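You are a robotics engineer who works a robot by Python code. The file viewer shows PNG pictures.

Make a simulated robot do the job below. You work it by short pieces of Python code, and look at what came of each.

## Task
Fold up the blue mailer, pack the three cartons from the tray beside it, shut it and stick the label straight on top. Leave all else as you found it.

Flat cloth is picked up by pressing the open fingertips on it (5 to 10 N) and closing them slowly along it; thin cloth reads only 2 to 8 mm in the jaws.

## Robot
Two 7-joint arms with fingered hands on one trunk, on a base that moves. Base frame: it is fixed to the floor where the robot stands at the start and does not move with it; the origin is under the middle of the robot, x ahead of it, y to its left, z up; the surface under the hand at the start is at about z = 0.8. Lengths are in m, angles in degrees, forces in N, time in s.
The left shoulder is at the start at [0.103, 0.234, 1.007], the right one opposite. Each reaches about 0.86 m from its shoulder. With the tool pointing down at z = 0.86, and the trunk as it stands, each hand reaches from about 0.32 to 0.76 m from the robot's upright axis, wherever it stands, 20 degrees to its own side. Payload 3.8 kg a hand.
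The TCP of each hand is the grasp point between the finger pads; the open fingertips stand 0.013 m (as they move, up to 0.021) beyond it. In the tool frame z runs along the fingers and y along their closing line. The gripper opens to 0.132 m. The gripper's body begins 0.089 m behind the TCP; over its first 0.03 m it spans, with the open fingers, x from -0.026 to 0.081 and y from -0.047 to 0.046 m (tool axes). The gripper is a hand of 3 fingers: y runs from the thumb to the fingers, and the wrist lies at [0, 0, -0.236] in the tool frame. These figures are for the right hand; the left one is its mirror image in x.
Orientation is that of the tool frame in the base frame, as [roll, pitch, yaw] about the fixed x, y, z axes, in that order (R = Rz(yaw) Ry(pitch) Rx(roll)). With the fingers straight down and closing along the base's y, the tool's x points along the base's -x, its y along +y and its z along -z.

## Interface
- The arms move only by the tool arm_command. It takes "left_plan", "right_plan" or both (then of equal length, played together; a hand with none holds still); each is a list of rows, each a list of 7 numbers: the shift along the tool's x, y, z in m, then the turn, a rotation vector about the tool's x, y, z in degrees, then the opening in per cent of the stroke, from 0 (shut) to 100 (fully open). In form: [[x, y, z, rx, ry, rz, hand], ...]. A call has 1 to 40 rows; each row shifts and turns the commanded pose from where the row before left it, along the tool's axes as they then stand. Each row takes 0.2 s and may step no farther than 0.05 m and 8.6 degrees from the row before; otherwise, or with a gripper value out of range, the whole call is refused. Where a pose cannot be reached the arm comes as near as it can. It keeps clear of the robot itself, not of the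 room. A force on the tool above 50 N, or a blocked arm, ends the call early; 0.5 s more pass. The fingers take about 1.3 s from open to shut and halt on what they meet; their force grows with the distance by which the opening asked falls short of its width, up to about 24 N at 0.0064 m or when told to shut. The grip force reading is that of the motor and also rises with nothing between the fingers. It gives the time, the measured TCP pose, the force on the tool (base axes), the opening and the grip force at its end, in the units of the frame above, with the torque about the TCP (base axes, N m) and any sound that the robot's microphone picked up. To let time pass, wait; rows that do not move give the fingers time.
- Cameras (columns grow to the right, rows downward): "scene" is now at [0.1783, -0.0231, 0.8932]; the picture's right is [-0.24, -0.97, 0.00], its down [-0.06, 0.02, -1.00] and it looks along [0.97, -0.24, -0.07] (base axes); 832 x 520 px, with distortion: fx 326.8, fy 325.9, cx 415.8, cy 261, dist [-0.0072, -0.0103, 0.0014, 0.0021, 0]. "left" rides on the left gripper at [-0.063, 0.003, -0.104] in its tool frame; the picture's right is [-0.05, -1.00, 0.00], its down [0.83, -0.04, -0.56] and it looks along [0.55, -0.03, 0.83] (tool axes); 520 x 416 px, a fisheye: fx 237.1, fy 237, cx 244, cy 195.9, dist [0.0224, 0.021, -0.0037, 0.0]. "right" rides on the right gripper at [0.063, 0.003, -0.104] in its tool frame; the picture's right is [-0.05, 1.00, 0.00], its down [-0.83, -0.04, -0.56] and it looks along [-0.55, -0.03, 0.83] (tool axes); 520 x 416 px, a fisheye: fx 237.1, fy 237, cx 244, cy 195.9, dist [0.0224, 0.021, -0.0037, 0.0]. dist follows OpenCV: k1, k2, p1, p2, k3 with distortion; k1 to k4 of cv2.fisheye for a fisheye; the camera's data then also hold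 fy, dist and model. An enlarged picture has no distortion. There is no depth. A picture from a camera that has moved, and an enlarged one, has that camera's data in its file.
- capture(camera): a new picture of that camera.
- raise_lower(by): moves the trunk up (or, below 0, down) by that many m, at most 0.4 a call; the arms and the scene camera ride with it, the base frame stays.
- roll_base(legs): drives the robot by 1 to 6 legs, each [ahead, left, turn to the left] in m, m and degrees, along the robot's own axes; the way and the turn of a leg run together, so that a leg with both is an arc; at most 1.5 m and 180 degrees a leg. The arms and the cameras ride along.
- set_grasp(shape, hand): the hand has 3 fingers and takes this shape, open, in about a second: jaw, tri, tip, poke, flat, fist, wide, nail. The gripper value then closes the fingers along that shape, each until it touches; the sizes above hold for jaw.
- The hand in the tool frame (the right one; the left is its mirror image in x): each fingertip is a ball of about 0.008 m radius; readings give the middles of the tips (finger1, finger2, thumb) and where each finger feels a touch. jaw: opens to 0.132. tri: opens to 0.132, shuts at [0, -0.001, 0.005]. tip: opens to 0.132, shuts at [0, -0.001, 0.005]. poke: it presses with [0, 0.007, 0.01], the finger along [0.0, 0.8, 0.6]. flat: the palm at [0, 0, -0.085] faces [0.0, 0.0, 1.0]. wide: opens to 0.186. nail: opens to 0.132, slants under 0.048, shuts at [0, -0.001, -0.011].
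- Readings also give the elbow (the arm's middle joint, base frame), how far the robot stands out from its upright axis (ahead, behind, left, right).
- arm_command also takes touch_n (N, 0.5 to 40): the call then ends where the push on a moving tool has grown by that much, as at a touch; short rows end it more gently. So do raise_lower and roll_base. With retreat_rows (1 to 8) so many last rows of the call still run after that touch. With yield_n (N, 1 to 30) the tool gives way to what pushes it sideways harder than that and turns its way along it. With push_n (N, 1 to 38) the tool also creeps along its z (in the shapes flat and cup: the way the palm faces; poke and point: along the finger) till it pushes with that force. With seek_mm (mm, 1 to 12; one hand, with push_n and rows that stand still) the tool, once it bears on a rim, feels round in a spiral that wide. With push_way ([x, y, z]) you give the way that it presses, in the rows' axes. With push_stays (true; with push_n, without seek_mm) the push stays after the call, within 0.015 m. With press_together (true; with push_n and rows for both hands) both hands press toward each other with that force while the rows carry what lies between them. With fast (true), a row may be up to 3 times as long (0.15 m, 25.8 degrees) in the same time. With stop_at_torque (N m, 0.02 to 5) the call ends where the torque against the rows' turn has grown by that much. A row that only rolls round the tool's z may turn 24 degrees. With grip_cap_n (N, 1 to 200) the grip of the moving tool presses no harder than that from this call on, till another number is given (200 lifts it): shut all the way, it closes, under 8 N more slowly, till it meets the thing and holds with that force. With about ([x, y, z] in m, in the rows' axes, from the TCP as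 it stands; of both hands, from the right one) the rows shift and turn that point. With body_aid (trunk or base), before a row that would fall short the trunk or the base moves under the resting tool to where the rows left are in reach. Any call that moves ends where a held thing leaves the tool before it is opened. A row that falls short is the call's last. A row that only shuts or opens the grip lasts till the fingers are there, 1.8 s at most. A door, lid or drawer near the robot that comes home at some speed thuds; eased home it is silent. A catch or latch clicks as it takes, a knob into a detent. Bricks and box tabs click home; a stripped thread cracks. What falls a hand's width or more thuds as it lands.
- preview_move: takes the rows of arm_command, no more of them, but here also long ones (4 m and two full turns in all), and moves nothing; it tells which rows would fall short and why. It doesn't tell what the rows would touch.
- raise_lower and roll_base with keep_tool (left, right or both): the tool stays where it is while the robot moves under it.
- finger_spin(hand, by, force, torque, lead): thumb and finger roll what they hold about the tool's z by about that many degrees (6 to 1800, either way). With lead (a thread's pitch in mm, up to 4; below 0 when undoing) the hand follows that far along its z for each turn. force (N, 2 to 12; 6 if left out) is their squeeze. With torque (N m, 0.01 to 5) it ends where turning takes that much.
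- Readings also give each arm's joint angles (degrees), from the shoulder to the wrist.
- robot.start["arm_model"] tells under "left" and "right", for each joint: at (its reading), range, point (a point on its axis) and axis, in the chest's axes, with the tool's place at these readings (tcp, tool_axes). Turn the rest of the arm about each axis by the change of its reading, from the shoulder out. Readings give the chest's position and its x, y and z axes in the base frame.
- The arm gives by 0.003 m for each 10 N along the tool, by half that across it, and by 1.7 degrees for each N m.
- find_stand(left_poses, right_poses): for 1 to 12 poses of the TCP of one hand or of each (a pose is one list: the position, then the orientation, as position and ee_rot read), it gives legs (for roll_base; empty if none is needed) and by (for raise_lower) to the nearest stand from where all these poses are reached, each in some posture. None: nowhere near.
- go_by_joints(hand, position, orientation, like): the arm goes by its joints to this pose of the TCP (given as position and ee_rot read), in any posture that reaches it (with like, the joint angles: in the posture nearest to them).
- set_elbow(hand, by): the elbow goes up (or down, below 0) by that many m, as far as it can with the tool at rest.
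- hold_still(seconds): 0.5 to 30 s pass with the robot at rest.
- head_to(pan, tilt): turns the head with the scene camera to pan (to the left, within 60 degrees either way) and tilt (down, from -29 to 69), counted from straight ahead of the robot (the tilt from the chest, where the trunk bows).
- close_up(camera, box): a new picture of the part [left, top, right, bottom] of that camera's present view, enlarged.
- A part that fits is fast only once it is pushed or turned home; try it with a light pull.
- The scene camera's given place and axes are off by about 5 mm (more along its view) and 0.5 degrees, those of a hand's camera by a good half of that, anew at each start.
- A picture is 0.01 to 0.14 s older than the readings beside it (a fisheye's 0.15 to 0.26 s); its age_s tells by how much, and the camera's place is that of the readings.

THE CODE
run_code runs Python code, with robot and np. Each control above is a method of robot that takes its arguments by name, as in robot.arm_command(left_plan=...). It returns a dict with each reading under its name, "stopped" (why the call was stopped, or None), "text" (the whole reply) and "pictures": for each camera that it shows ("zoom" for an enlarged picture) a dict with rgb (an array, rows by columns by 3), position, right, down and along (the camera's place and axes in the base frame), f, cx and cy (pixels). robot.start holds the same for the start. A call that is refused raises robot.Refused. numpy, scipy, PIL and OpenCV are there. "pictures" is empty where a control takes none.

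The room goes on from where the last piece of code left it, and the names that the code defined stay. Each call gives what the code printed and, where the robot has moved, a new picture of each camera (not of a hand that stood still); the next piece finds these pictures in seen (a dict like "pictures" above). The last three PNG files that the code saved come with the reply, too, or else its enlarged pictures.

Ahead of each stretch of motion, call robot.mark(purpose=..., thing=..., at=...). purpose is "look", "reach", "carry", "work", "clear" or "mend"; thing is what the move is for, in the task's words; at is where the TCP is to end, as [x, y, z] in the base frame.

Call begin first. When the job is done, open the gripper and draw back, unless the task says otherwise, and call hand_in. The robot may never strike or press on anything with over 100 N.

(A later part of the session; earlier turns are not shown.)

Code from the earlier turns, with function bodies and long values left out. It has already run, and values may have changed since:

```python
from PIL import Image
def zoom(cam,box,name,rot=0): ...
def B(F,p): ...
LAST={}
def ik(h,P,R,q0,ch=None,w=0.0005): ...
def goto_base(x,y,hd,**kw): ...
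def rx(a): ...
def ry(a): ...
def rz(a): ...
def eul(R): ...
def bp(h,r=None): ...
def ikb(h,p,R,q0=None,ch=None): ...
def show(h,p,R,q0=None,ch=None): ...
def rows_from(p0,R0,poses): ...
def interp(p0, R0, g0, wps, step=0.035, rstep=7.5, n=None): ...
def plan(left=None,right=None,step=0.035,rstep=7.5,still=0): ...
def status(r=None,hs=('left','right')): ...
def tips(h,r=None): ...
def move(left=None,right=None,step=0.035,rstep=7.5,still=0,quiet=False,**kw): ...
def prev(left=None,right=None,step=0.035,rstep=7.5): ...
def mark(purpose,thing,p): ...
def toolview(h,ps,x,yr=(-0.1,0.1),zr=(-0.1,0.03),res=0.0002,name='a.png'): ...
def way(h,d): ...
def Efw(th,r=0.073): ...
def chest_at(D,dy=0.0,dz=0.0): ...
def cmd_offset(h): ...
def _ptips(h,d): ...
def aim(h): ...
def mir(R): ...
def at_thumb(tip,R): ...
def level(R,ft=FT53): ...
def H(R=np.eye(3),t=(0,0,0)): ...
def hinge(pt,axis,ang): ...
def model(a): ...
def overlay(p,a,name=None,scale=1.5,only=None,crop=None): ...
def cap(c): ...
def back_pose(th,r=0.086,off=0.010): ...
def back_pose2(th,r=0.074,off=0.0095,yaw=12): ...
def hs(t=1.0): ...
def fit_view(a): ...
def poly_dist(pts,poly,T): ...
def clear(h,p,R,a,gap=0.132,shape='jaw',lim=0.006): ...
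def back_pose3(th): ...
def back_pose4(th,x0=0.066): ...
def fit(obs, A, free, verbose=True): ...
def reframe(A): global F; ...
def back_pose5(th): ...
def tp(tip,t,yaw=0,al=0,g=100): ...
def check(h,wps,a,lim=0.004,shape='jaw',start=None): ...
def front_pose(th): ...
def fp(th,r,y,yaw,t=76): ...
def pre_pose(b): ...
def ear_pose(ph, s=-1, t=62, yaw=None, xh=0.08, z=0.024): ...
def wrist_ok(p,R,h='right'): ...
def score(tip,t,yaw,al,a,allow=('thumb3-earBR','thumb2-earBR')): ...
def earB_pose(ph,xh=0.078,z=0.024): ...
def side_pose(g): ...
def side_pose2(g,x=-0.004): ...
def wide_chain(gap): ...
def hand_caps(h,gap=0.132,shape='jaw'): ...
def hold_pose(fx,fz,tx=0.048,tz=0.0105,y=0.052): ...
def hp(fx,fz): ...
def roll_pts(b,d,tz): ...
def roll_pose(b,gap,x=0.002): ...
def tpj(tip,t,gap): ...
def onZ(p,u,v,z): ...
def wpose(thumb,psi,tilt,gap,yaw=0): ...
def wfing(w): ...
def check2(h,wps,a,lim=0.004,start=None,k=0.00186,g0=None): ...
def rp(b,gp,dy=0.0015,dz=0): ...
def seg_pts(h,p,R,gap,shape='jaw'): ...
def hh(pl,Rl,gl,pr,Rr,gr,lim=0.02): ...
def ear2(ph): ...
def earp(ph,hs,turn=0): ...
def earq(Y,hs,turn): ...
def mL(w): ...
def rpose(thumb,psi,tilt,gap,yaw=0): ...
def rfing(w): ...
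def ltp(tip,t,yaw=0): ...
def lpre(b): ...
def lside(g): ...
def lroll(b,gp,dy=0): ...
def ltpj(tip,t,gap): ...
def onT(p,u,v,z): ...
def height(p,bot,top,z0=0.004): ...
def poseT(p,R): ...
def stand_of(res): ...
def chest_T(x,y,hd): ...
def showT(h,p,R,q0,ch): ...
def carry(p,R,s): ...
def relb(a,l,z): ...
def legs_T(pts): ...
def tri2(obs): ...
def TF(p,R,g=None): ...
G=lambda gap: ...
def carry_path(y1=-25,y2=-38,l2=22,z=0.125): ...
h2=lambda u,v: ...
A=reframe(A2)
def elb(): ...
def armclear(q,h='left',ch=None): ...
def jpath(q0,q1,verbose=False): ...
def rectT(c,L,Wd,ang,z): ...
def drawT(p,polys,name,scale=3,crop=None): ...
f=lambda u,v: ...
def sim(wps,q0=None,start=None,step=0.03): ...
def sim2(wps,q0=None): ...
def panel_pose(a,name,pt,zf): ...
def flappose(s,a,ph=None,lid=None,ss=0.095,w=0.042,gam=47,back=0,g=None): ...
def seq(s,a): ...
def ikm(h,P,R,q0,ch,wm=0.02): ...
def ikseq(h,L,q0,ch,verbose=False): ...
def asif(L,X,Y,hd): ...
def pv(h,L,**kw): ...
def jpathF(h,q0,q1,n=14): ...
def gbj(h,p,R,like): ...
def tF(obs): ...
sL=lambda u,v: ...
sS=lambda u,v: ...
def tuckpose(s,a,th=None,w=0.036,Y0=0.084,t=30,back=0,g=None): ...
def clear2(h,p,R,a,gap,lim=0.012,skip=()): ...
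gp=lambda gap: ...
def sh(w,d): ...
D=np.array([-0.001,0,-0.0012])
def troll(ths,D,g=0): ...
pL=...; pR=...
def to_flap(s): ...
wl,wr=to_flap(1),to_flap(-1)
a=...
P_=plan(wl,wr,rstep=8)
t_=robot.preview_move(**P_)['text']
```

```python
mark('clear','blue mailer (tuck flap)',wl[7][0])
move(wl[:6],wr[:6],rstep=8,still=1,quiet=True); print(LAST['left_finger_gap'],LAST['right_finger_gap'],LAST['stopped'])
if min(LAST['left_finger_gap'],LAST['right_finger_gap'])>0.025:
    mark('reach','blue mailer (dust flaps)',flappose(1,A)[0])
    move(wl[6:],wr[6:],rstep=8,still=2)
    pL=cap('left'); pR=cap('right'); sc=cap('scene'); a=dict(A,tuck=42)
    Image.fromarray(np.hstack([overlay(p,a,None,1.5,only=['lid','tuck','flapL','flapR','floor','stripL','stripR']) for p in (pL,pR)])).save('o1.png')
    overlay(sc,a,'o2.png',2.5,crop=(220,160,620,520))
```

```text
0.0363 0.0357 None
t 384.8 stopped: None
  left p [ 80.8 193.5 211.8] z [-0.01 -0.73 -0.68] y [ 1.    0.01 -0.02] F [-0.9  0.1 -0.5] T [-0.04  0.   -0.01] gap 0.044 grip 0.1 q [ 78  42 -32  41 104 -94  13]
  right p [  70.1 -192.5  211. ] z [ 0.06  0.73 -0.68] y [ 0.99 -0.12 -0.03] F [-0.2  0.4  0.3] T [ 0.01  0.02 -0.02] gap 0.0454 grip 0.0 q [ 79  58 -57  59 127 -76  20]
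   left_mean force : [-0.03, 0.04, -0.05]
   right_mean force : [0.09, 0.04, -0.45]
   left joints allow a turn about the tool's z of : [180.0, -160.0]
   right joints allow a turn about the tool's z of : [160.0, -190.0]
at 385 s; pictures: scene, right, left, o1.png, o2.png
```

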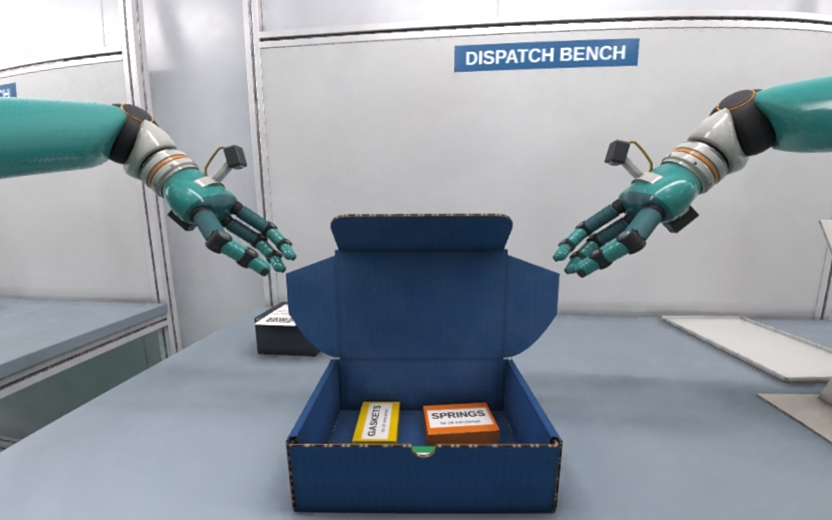

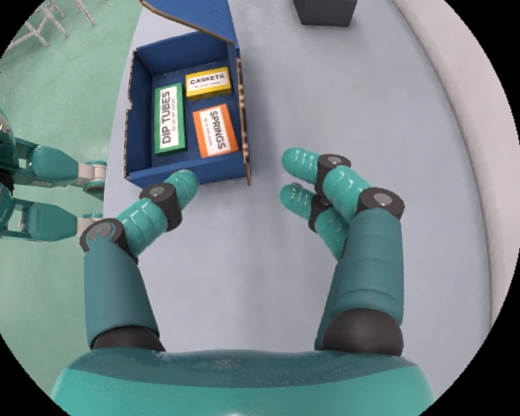

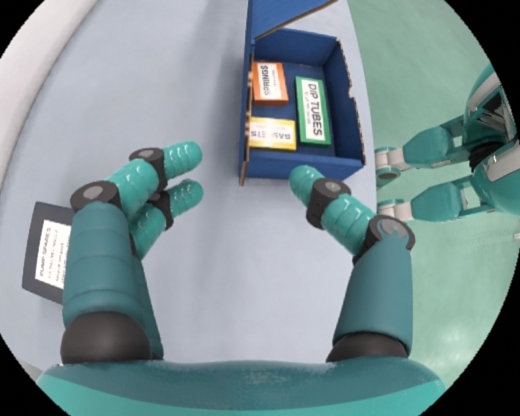

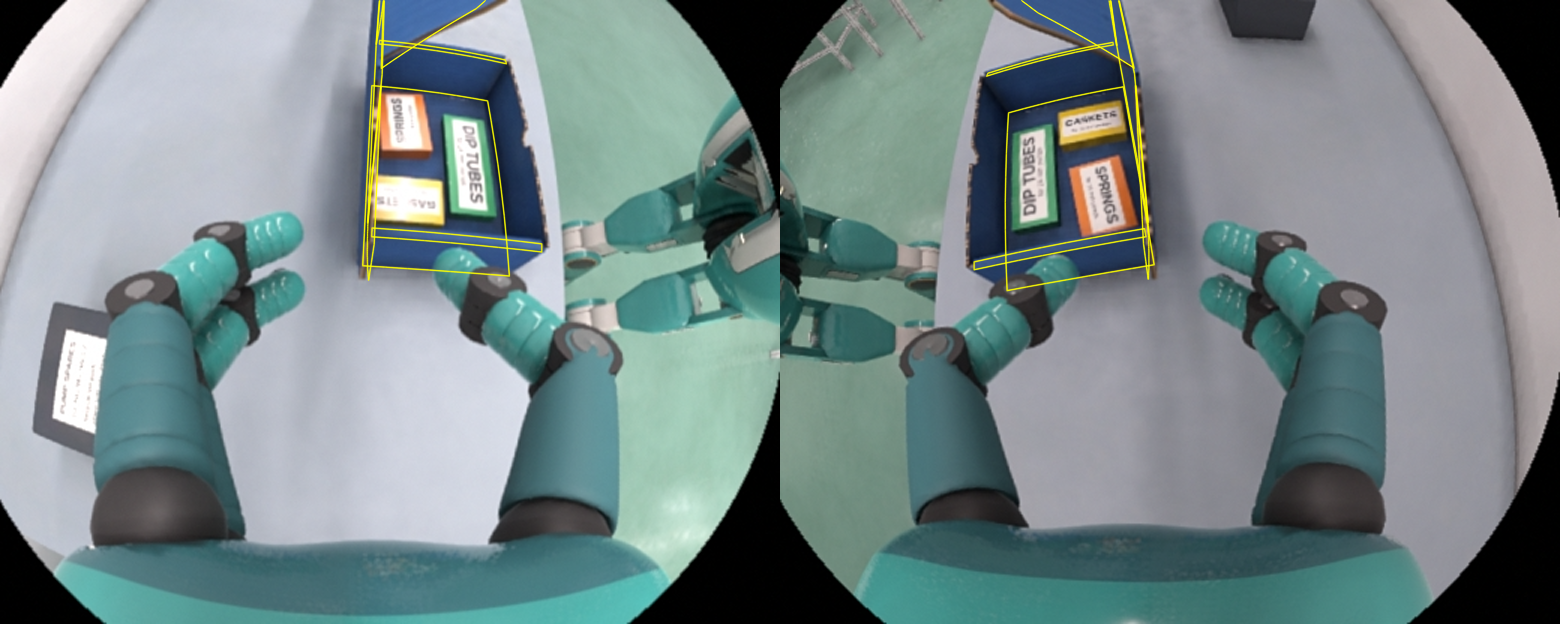

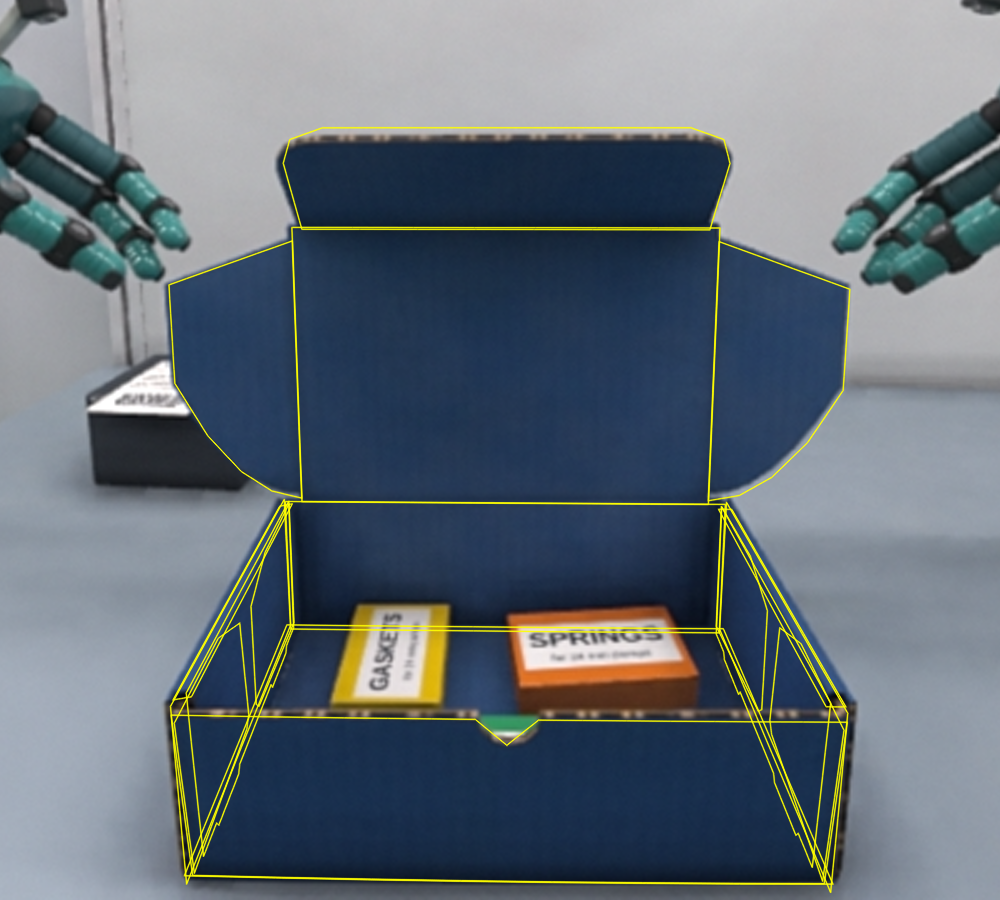

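```python
A['tuck']=48.
move([flappose(1,A,g=gp(0.022))],[flappose(-1,A,g=gp(0.022))],step=0.02,quiet=True)
move([(None,None,0)],[(None,None,0)],still=2)
def ffold(phs,lids=None,D=(0,0,0),g=0): 
    lids=lids if lids is not None else [None]*len(phs)
    return [[sh(flappose(s,A,ph,l,g=g),D) for ph,l in zip(phs,lids)] for s in (1,-1)]
if all(t is not None for t in LAST['left_touch']+LAST['right_touch']):
    phs=list(np.arange(12,100,7.2))+[98.4]*6; lids=[0]*(len(phs)-6)+list(np.linspace(6.5,39,6))
    wl,wr=ffold(phs,lids); t_=robot.preview_move(**plan(wl,wr))['text']; print(t_[:300])
    if 'every row is in reach' in t_:
        mark('work','blue mailer (dust flaps)',flappose(1,A,98)[0])
        wl,wr=ffold([12,18,24,30,36,42,48],D=(0,0,-0.0005))
        move(wl,wr,still=2)
        pL=cap('left'); pR=cap('right'); sc=cap('scene'); a=dict(A,flapL=48,flapR=48)
        Image.fromarray(np.hstack([overlay(p,a,None,1.5,only=['lid','tuck','flapL','flapR','floor','stripL','stripR']) for p in (pL,pR)])).save('o1.png')
```

```text
t 388.5 stopped: None
  left p [ 80.1 156.1 173.4] z [-0.01 -0.73 -0.68] y [ 1.    0.01 -0.02] F [ 0.1 -1.3  0.7] T [ 0.01 -0.03  0.03] gap 0.0005 grip 24.4 q [ 75  39 -33  45 103 -89  15]
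  right p [  75.9 -154.7  175.1] z [ 0.07  0.73 -0.69] y [ 0.99 -0.12 -0.03] F [-0.   1.3  0.4] T [ 0.03  0.01 -0.07] gap 0.0015 grip 24.3 q [ 78  54 -60  60 126 -70  21]
   left_mean force : [-0.08, -0.56, -0.1]
   left_touch : [[-0.0109, 0.003, 0.0037], [0.0125, 0.0029, 0.0057], [0.0005, 0.0001, 0.0028]]
   right_mean force : [0.19, 0.09, 0.11]
   right_touch : [[0.0101, 0.0016, 0.0038], [-0.0123, 0.0025, 0.0044], [-0.0001, -0.0002, 0.0021]]
   left joints allow a turn about the tool's z of : [180.0, -160.0]
   right joints allow a turn about the tool's z of : [160.0, -190.0]
every row is in reach
left fingertips at the last pose, as now bent (base frame): [[0.453, -0.049, 0.937], [0.453, -0.051, 0.913], [0.457, -0.063, 0.927]]
right fingertips at the last pose, as now bent (base frame): [[0.522, -0.263, 0.937], [0.519, -0.261, 0.914], [0.517, -0.248, 0.927]]
t 390.6 stopped: None
  left p [ 45.7 142.2 173.5] z [ 0.53 -0.49 -0.69] y [ 0.67  0.74 -0.02] F [-0.2  4.   0.1] T [ 0.09 -0.04  0.01] gap 0.0016 grip 23.7 q [ 58  57 -38 104  68 -58  99]
  right p [  46.5 -142.   174.6] z [ 0.53  0.49 -0.7 ] y [ 0.67 -0.74 -0.01] F [ 0.3 -3.9  0.3] T [-0.05 -0.   -0.01] gap 0.0012 grip 24.5 q [ 85  71 -79 106  77 -33 110]
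   left_mean force : [-1.37, 4.19, 0.74]
   left_touch : [[-0.0105, 0.0024, 0.0024], [0.0117, 0.0047, 0.0041], [-0.001, 0.0012, 0.0031]]
   right_mean force : [1.51, -3.71, 0.33]
   right_touch : [[0.0113, 0.0008, 0.004], [-0.0118, 0.0037, 0.0041], [0.001, 0.0005, 0.0035]]
   left joints allow a turn about the tool's z of : [280.0, -140.0]
   right joints allow a turn about the tool's z of : [60.0, -360.0]
at 391 s; pictures: scene, right, left, o1.png
```

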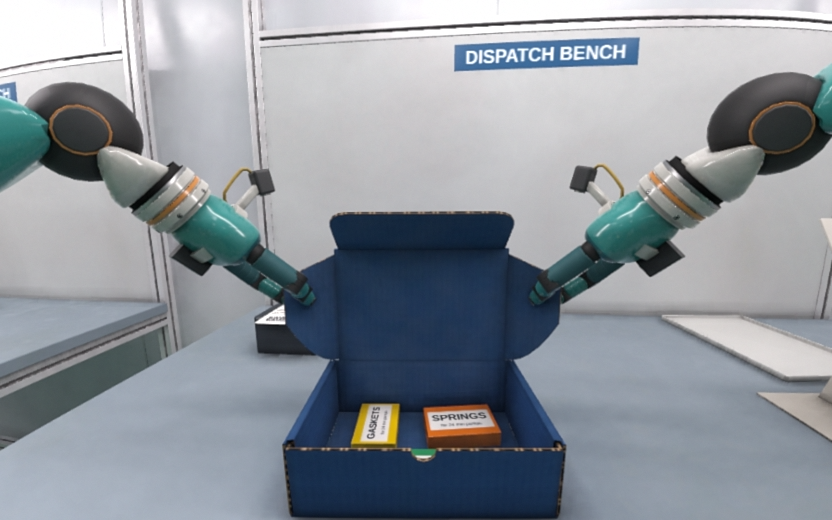

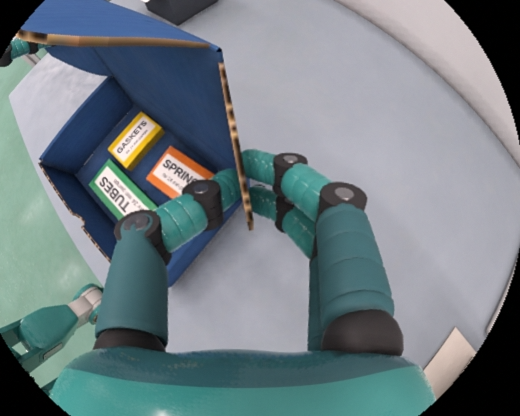

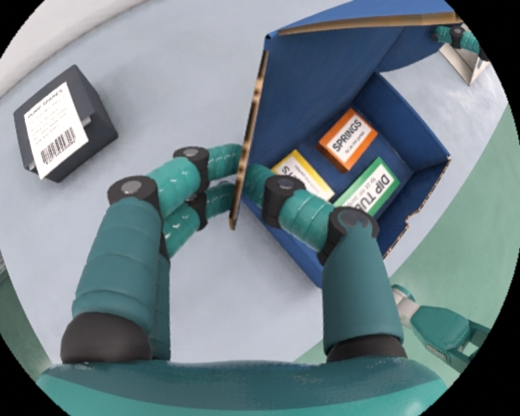

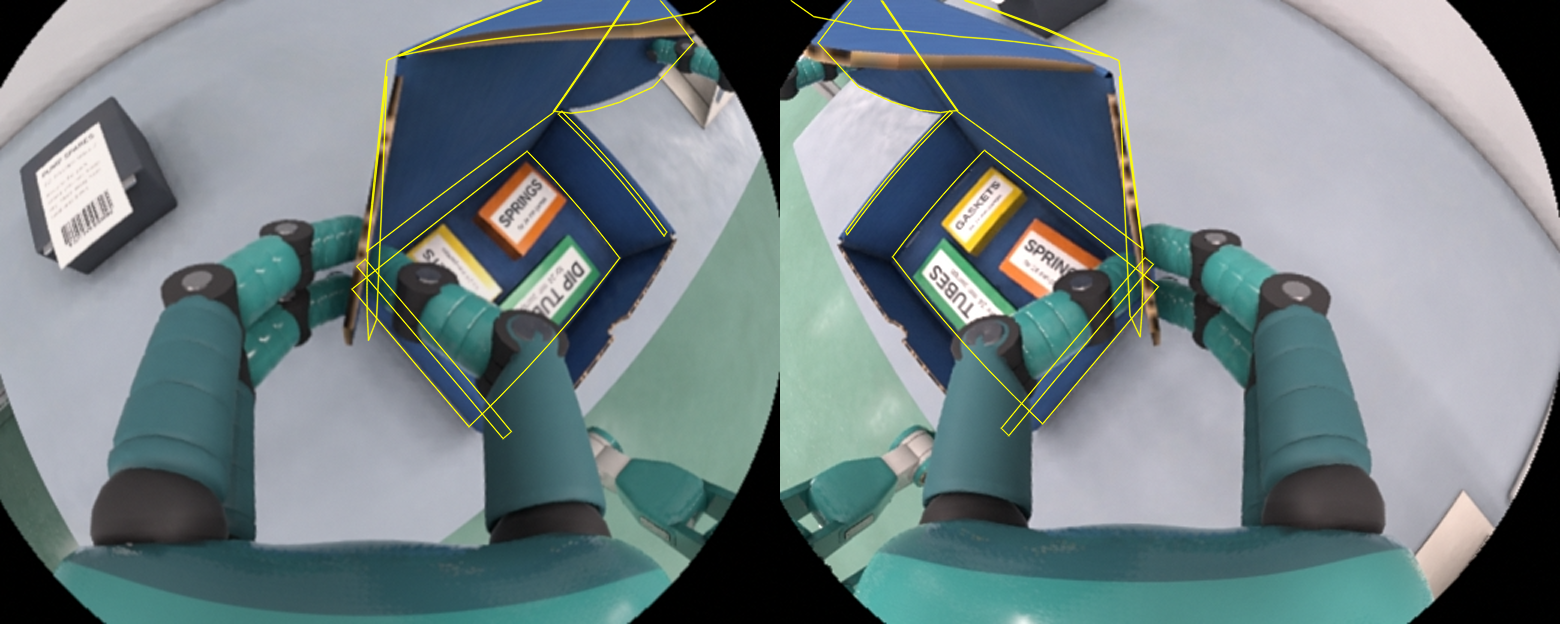

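```python
zlabL2=zoom('left',[5,55,130,190],'z1.png')
phs=[55,62,69,76,83,90,97]; wl,wr=ffold(phs+[97]*6,[0]*7+list(np.linspace(6.5,39,6)),D=(-0.001,0,-0.0005))
t_=robot.preview_move(**plan(wl,wr))['text']; print(t_[:300])
if 'every row is in reach' in t_:
    move(wl[:7],wr[:7],still=2)
    pL=cap('left'); pR=cap('right'); sc=cap('scene'); a=dict(A,flapL=97,flapR=97)
    Image.fromarray(np.hstack([overlay(p,a,None,1.5,only=['lid','tuck','flapL','flapR','floor','stripL','stripR']) for p in (pL,pR)])).save('o1.png')
    zs=zoom('scene',[240,170,620,520],'z3.png'); overlay(zs,a,'z3.png',1.5,only=['lid','tuck','flapL','flapR','front','stripL','stripR'])
```

```text
every row is in reach
left fingertips at the last pose, as now bent (base frame): [[0.452, -0.048, 0.937], [0.451, -0.049, 0.913], [0.456, -0.062, 0.927]]
right fingertips at the last pose, as now bent (base frame): [[0.522, -0.263, 0.937], [0.521, -0.263, 0.913], [0.517, -0.25, 0.926]]
t 392.7 stopped: None
  left p [ 34.3 105.3 175.6] z [ 0.71  0.09 -0.7 ] y [-0.13  0.99 -0.  ] F [-0.7  2.8 -0.2] T [0.   0.01 0.04] gap 0.0013 grip 24.0 q [ 66  35 -47 110  23 -99 160]
  right p [  36.3 -103.9  176.2] z [ 0.71 -0.09 -0.7 ] y [-0.12 -0.99 -0.  ] F [-0.3 -1.9  0.1] T [-0.05  0.03 -0.04] gap 0.0012 grip 23.4 q [ 76  44 -60 111  33 -93 173]
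   left_mean force : [-1.02, 2.91, -0.07]
   left_touch : [[-0.0106, 0.0028, 0.0048], [0.012, 0.0032, 0.0037], [0.0004, 0.0007, 0.0036]]
   right_mean force : [0.4, -2.84, 0.18]
   right_touch : [[0.0108, 0.0033, 0.0046], [-0.0124, 0.0046, 0.0033], [0.0004, -0.0003, 0.0039]]
   left joints allow a turn about the tool's z of : [360.0, -70.0]
   right joints allow a turn about the tool's z of : [70.0, -360.0]
at 393 s; pictures: scene, right, left, z1.png, o1.png, z3.png
```

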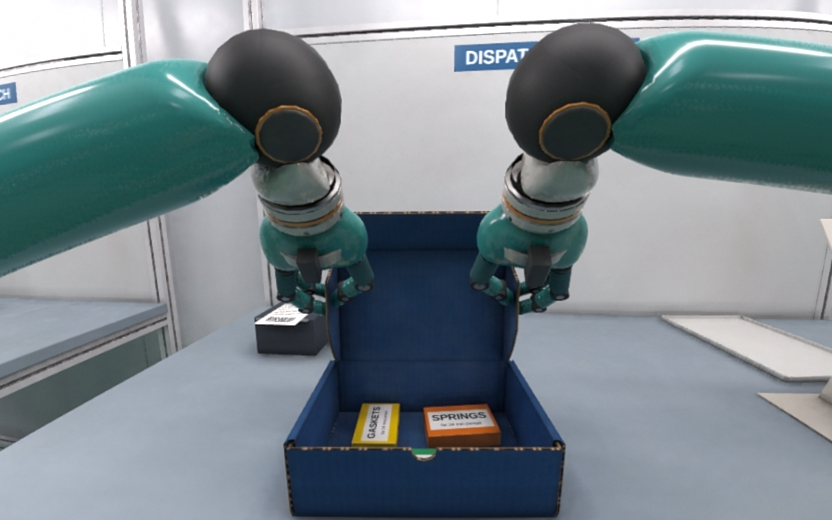

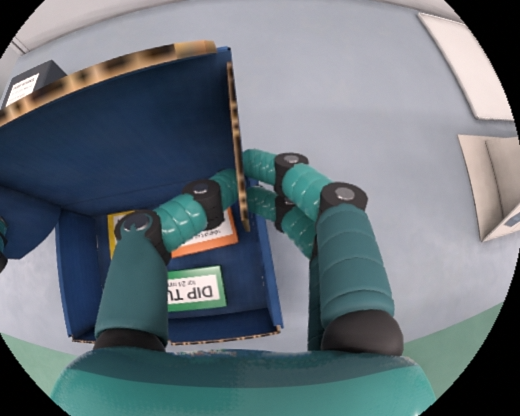

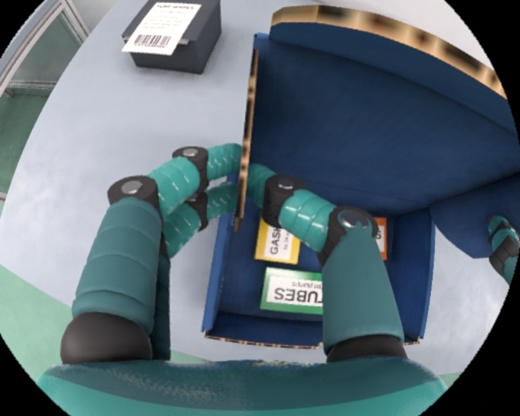

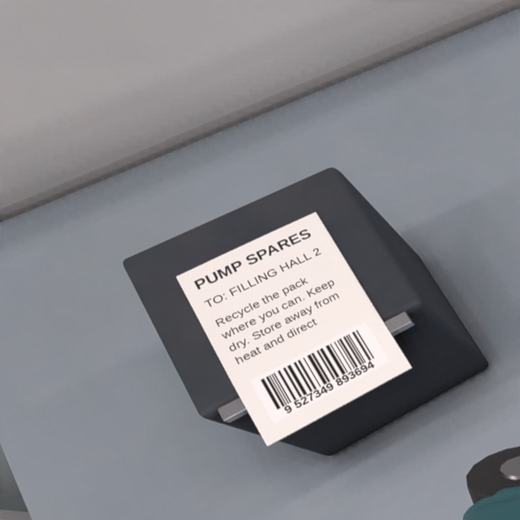

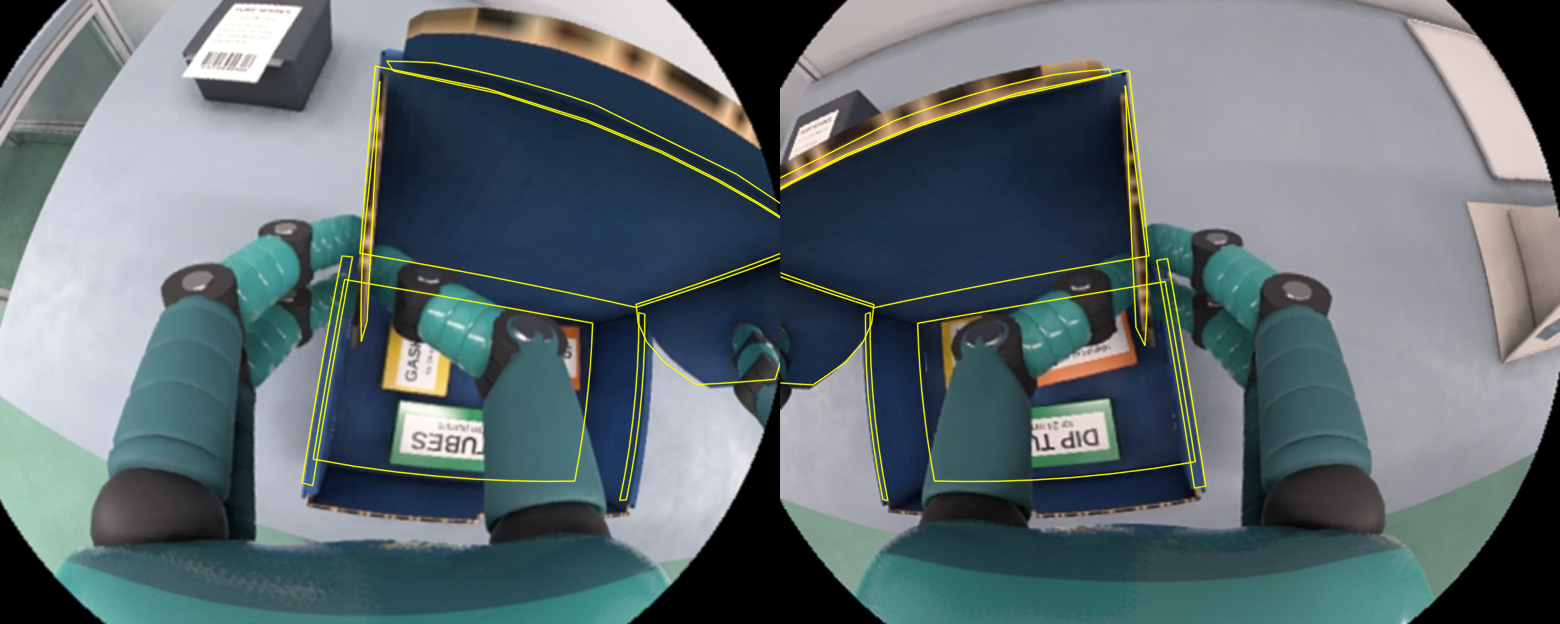

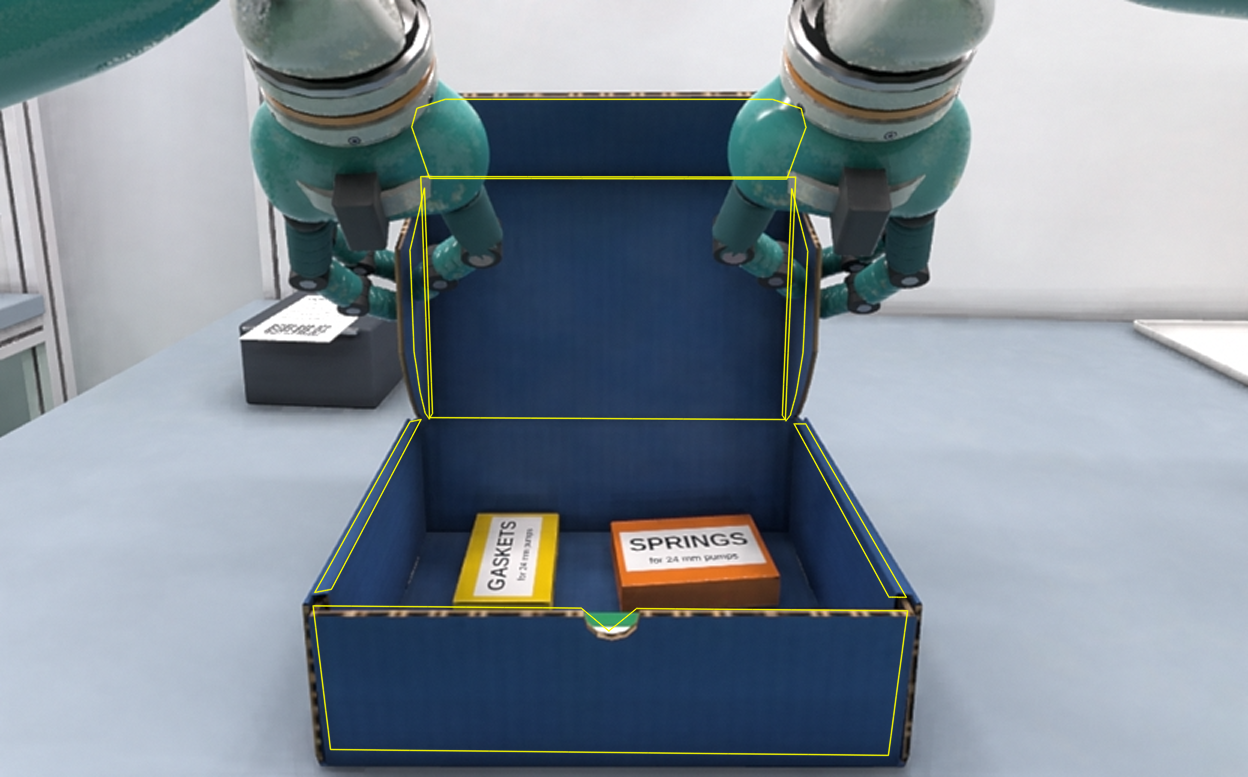

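```python
Hh=np.array([0.073,0,0.0775])
def about(w,beta,H=Hh):
    Rr=ry(-beta); return (H+Rr@(w[0]-H),Rr@w[1],w[2])
print(ry(-90)@np.array([0,0,1.]))
base=[sh(flappose(s,A,100,0,g=0),[-0.001,0,-0.0005]) for s in (1,-1)]
bs=[5,10,15,20,25,30]
wl,wr=[[about(b,be) for be in bs+[35,41]] for b in base]
t_=robot.preview_move(**plan(wl,wr))['text']; print(t_[:300])
if 'every row is in reach' in t_:
    mark('work','blue mailer (lid)',wl[-1][0])
    move(wl[:6],wr[:6],still=2)
    pL=cap('left'); pR=cap('right'); a=dict(A,flapL=95,flapR=95,x=-0.005,lid=28)
    Image.fromarray(np.hstack([overlay(p,a,None,1.5,only=['lid','tuck','flapL','flapR','floor','stripL','stripR']) for p in (pL,pR)])).save('o1.png')
    zs=zoom('scene',[240,170,620,520],'z3.png')
```

```text
[-1.00000000e+00  0.00000000e+00  2.22044605e-16]
every row is in reach
left fingertips at the last pose, as now bent (base frame): [[0.45, -0.051, 0.937], [0.45, -0.053, 0.913], [0.455, -0.065, 0.927]]
right fingertips at the last pose, as now bent (base frame): [[0.52, -0.263, 0.937], [0.518, -0.261, 0.913], [0.514, -0.248, 0.927]]
t 394.8 stopped: None
  left p [-10.  102.5 144.8] z [ 0.96  0.13 -0.25] y [-0.15  0.98 -0.08] F [-1.3  2.7  1.2] T [0.   0.01 0.05] gap 0.0005 grip 23.9 q [ 39  26 -51 119 -32 -87 163]
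  right p [  -9.4 -101.3  144.4] z [ 0.96 -0.13 -0.25] y [-0.15 -0.98 -0.09] F [-1.7 -2.7  4.2] T [-0.01  0.03 -0.11] gap 0.0011 grip 23.8 q [ 47  33 -59 120 -26 -93 173]
   left_mean force : [-2.08, 1.6, 1.5]
   left_touch : [[-0.0101, 0.0027, 0.0047], [0.0131, 0.0046, 0.0046], [0.0001, 0.0001, 0.0025]]
   right_mean force : [0.82, -2.61, 2.98]
   right_touch : [[0.0108, 0.0039, 0.0042], [-0.012, 0.0028, 0.004], [0.0004, -0.0006, 0.0034]]
   left joints allow a turn about the tool's z of : [360.0, -40.0]
   right joints allow a turn about the tool's z of : [40.0, -360.0]
at 395 s; pictures: scene, right, left, o1.png, z3.png
```

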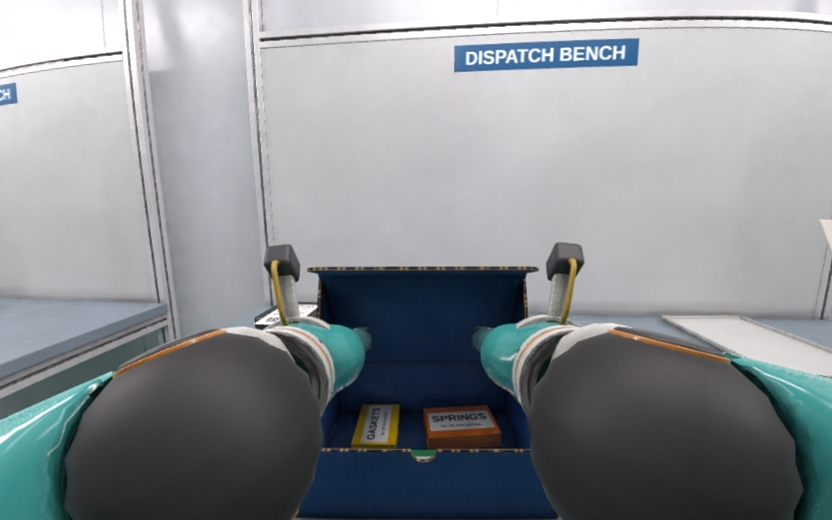

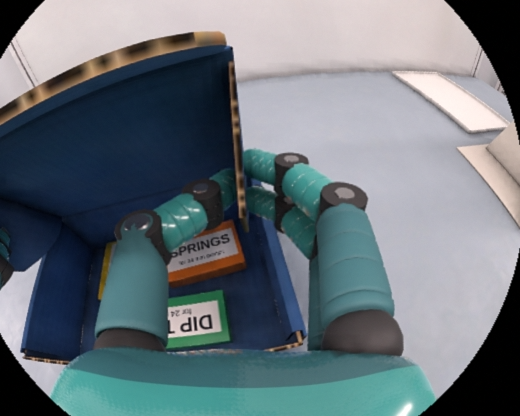

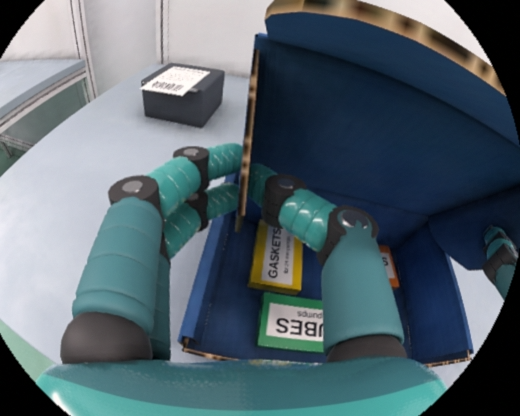

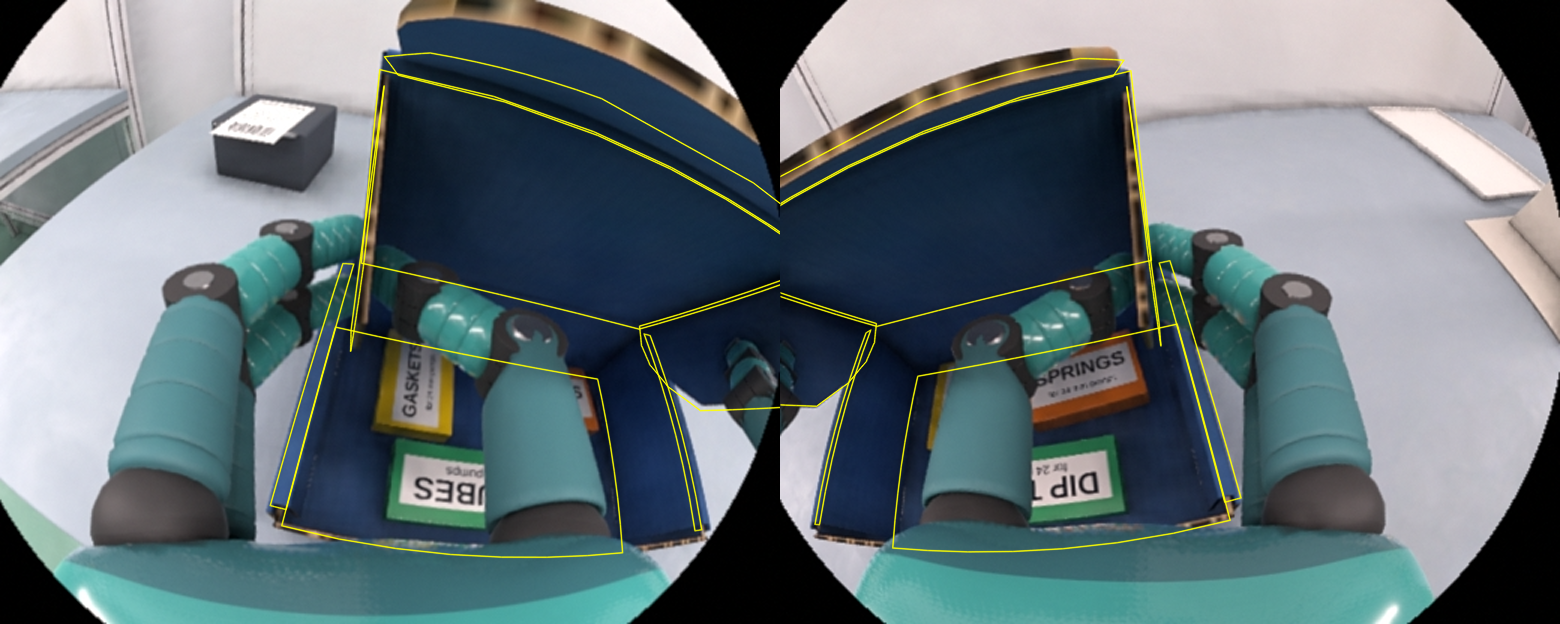

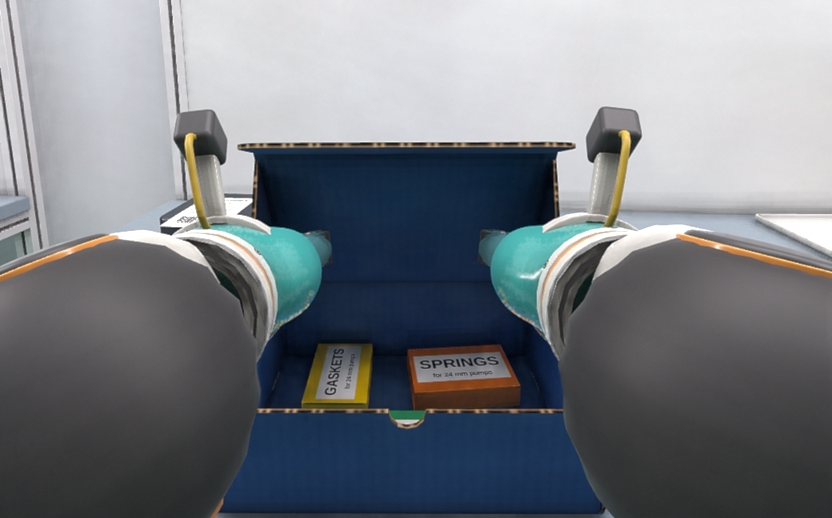

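```python
wl,wr=[[about(b,be) for be in (36,42)] for b in base]
t_=robot.preview_move(**plan(wl,wr))['text']; print(t_[:60])
if 'every row is in reach' in t_: move(wl,wr,still=1)
A2=dict(A,flapL=92,flapR=92,x=-0.005,lid=40,tuck=46)
pL=cap('left'); pR=cap('right')
Image.fromarray(np.hstack([overlay(p,A2,None,1.5,only=['lid','tuck','flapL','flapR','floor','stripL','stripR']) for p in (pL,pR)])).save('o1.png')
def u_(a): a=np.radians(a); return np.array([-np.cos(a),0,np.sin(a)])
def m_(a): a=np.radians(a); return np.array([np.sin(a),0,np.cos(a)])
def straddle(al,th,w=0.05,sf=0.115,Y=0.0,lift=0.0,H=None,dg=0.0):
    H=Hh if H is None else H
    Pf=H+sf*u_(al)+0.0095*m_(al); Pt=H+0.149*u_(al)+w*u_(al-th)+0.0095*m_(al-th)
    y=(Pf-Pt); d=np.linalg.norm(y); y/=d; x=np.array([0,1.,0]); z=np.cross(x,y)
    return ((Pf+Pt)/2+[0,Y,0]-(0.0045+lift)*z,np.stack([x,y,z],1),gp(d-0.017+dg))
rel=about(sh(flappose(-1,A,91,0,g=gp(0.035)),[-0.001,0,0]),42)
R1=rel[1]
wr=[rel,(rel[0]-0.05*R1[:,2],R1,gp(0.04)),(np.array([-0.075,-0.17,0.165]),rz(35)@ry(15)@R1,gp(0.05)),(np.array([-0.045,-0.155,0.245]),rx(30)@straddle(51.5,46)[1],gp(0.066)),straddle(51.5,46,lift=0.04,Y=-0.04),straddle(51.5,46,lift=0.008)]
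pl_,Rl_=bp('left')
for i,(p,R,g) in enumerate(interp(*wr[0],wr[1:],0.012,5)):
    c=clear2('right',p,R,A2,g/100*0.132,0.008); d=hh(pl_,Rl_,0.003,p,R,g/100*0.132)
    if c or d: print(i,np.round(p,3),c,d)
fin=[straddle(51.5-3.5*t,46+58*t) for t in np.linspace(0,1,6)]+[straddle(al,104,w) for al,w in ((40,0.047),(31,0.044),(22,0.042))]
for w in fin: print(np.round(w[0],3),np.round(w[1][:,2],2),round(w[2]*0.00132,4))
print(pv('right',wr+fin)); prev(right=wr)
```

```text
every row is in reach
left fingertips at the last pose, as n
t 395.9 stopped: None
  left p [-20.7 101.3 125.7] z [ 0.99  0.13 -0.05] y [-0.14  0.98 -0.12] F [0.4 3.2 0.7] T [0.03 0.02 0.04] gap 0.0014 grip 23.9 q [ 29  23 -51 113 -53 -74 171]
  right p [ -20.6 -101.1  125.6] z [ 0.99 -0.12 -0.05] y [-0.13 -0.99 -0.11] F [ 0.  -1.6  1.1] T [ 0.03  0.01 -0.04] gap 0.0011 grip 23.7 q [ 30  25 -53 114 -52 -77 172]
   left_touch : [[-0.011, 0.0031, 0.004], [0.0114, 0.0037, 0.0039], [0.0001, 0.0001, 0.003]]
   right_touch : [[0.0108, 0.0026, 0.0041], [-0.0122, 0.0041, 0.0037], [-0.0001, 0.0001, 0.0028]]
   left joints allow a turn about the tool's z of : [360.0, -20.0]
   right joints allow a turn about the tool's z of : [20.0, -360.0]
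46 [-0.025  0.     0.202] {'fing3-lid': 8} {}
[-0.028  0.     0.195] [-0.41  0.   -0.91] 0.068
[-0.031  0.     0.189] [-0.29  0.   -0.96] 0.0661
[-0.033  0.     0.183] [-0.16  0.   -0.99] 0.0634
[-0.033  0.     0.176] [-0.02  0.   -1.  ] 0.06
[-0.032  0.     0.17 ] [ 0.12  0.   -0.99] 0.0558
[-0.031  0.     0.165] [ 0.25  0.   -0.97] 0.0509
[-0.041  0.     0.151] [ 0.36  0.   -0.93] 0.0486
[-0.051  0.     0.134] [ 0.47  0.   -0.88] 0.0465
[-0.058  0.     0.115] [ 0.59  0.   -0.81] 0.0451
every row is in reach
28 rows; every row is in reach
right fingertips at the last pose, as now bent (base frame): [[0.478, -0.147, 0.995], [0.486, -0.169, 0.996], [0.47, -0.162, 1.002]]
at 396 s; pictures: scene, right, left, o1.png
```

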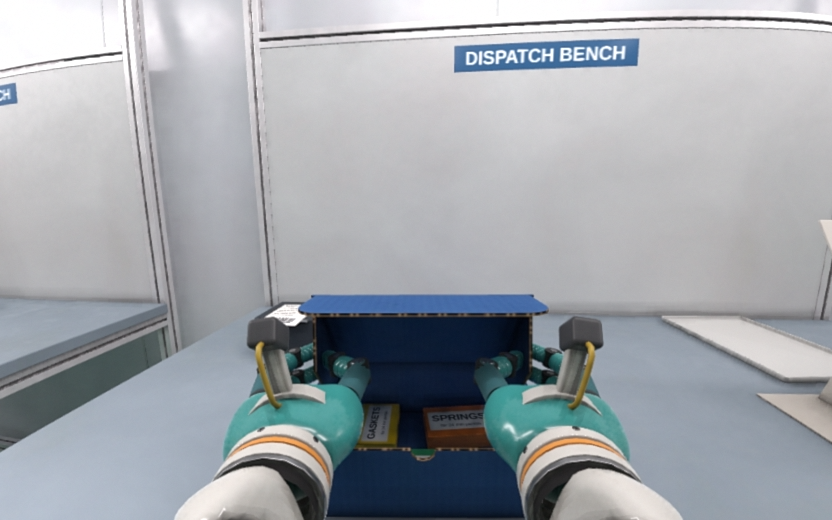

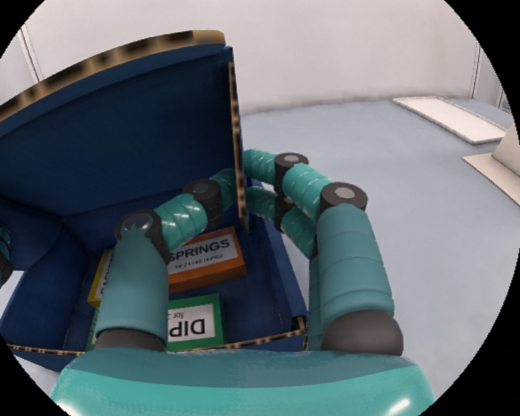

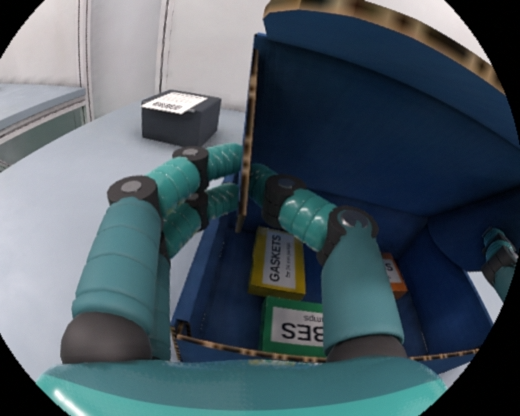

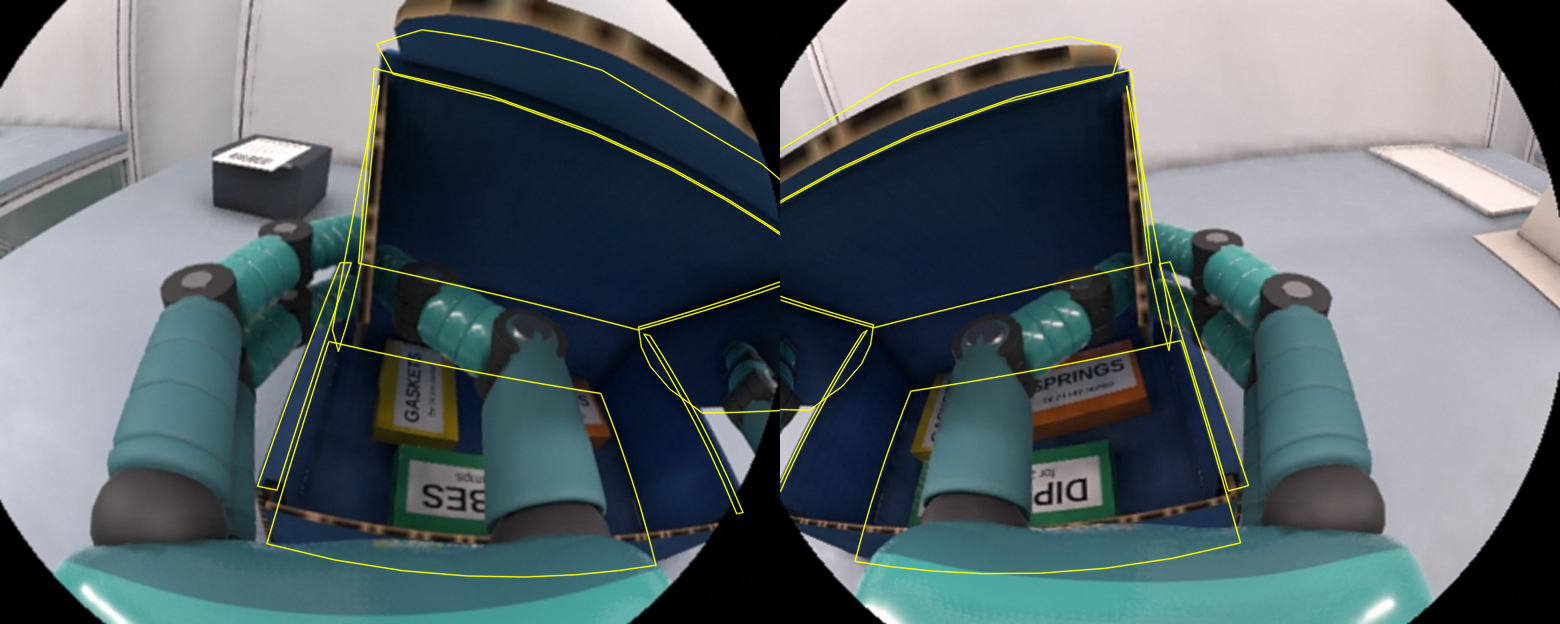

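```python
keepL=about(sh(flappose(1,A,90,0,g=0),[-0.001,0,-0.0005]),42)
relR=about(sh(flappose(-1,A,90,0,g=0),[-0.001,0,-0.0005]),42)
mark('clear','blue mailer (right dust flap)',wr[1][0])
move([keepL,keepL],[relR,(relR[0],relR[1],gp(0.035))],rstep=5,still=2)
if LAST['right_finger_gap']>0.025:
    t_=robot.preview_move(**plan(right=wr[1:],rstep=8.3))['text']; print(t_[:100])
    if 'every row is in reach' in t_:
        mark('reach','blue mailer (lid and tuck flap)',straddle(51.5,46)[0])
        wr2=wr[1:-1]+[straddle(51.5,46,lift=0.018)]
        move(right=wr2,rstep=8.3,still=2); status(hs=['left'])
        pR=cap('right'); overlay(pR,A2,'o1.png',2,only=['lid','tuck','flapL','flapR','front','stripL','stripR'])
```

```text
t 398.0 stopped: None
  left p [-20.7 110.1 123.3] z [ 1.    0.   -0.04] y [-0.  1. -0.] F [-0.1  2.2  1.7] T [-0.    0.03  0.02] gap 0.0014 grip 24.0 q [ 26  28 -48 116 -50 -64 164]
  right p [ -21.7 -108.8  123.9] z [ 1.    0.   -0.04] y [ 0. -1.  0.] F [0.3 0.4 0.3] T [ 0.02  0.03 -0.01] gap 0.0347 grip 0.0 q [ 26  29 -48 118 -50 -65 165]
   left_mean force : [-0.82, 1.45, 2.62]
   left_touch : [[-0.0104, 0.0031, 0.0044], [0.0113, 0.0025, 0.0035], [-0.0002, 0.0001, 0.0027]]
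   right_mean force : [-0.28, -0.16, 0.03]
   left joints allow a turn about the tool's z of : [360.0, -40.0]
   right joints allow a turn about the tool's z of : [40.0, -360.0]
every row is in reach
right fingertips at the last pose, as now bent (base frame): [[0.494, -0.142, 
t 404.2 stopped: None
  right p [-22.    0.4 211. ] z [-0.41  0.   -0.91] y [ 0.91  0.   -0.41] F [-0.   0.6 -0.5] T [0.02 0.02 0.  ] gap 0.0667 grip 0.1 q [ 106   11  -73   22  106 -113   37]
   left_mean force : [-0.35, 0.41, 2.65]
   left_touch : [[-0.0109, 0.0017, 0.0048], [0.0124, 0.0021, 0.0036], [-0.0004, -0.0004, 0.0043]]
   right_mean force : [-0.19, -0.01, -0.06]
   right joints allow a turn about the tool's z of : [130.0, -210.0]
t 404.2 stopped: None
  left p [-20.6 109.8 122.9] z [ 1.    0.   -0.05] y [-0.  1. -0.] F [-0.6 -0.   2.8] T [0.   0.01 0.03] gap 0.0013 grip 23.9 q [ 26  28 -48 116 -50 -64 164]
   left_mean force : [-0.35, 0.41, 2.65]
   left_touch : [[-0.0109, 0.0017, 0.0048], [0.0124, 0.0021, 0.0036], [-0.0004, -0.0004, 0.0043]]
   right_mean force : [-0.19, -0.01, -0.06]
   right joints allow a turn about the tool's z of : [130.0, -210.0]
at 404 s; pictures: scene, right, left, o1.png
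```

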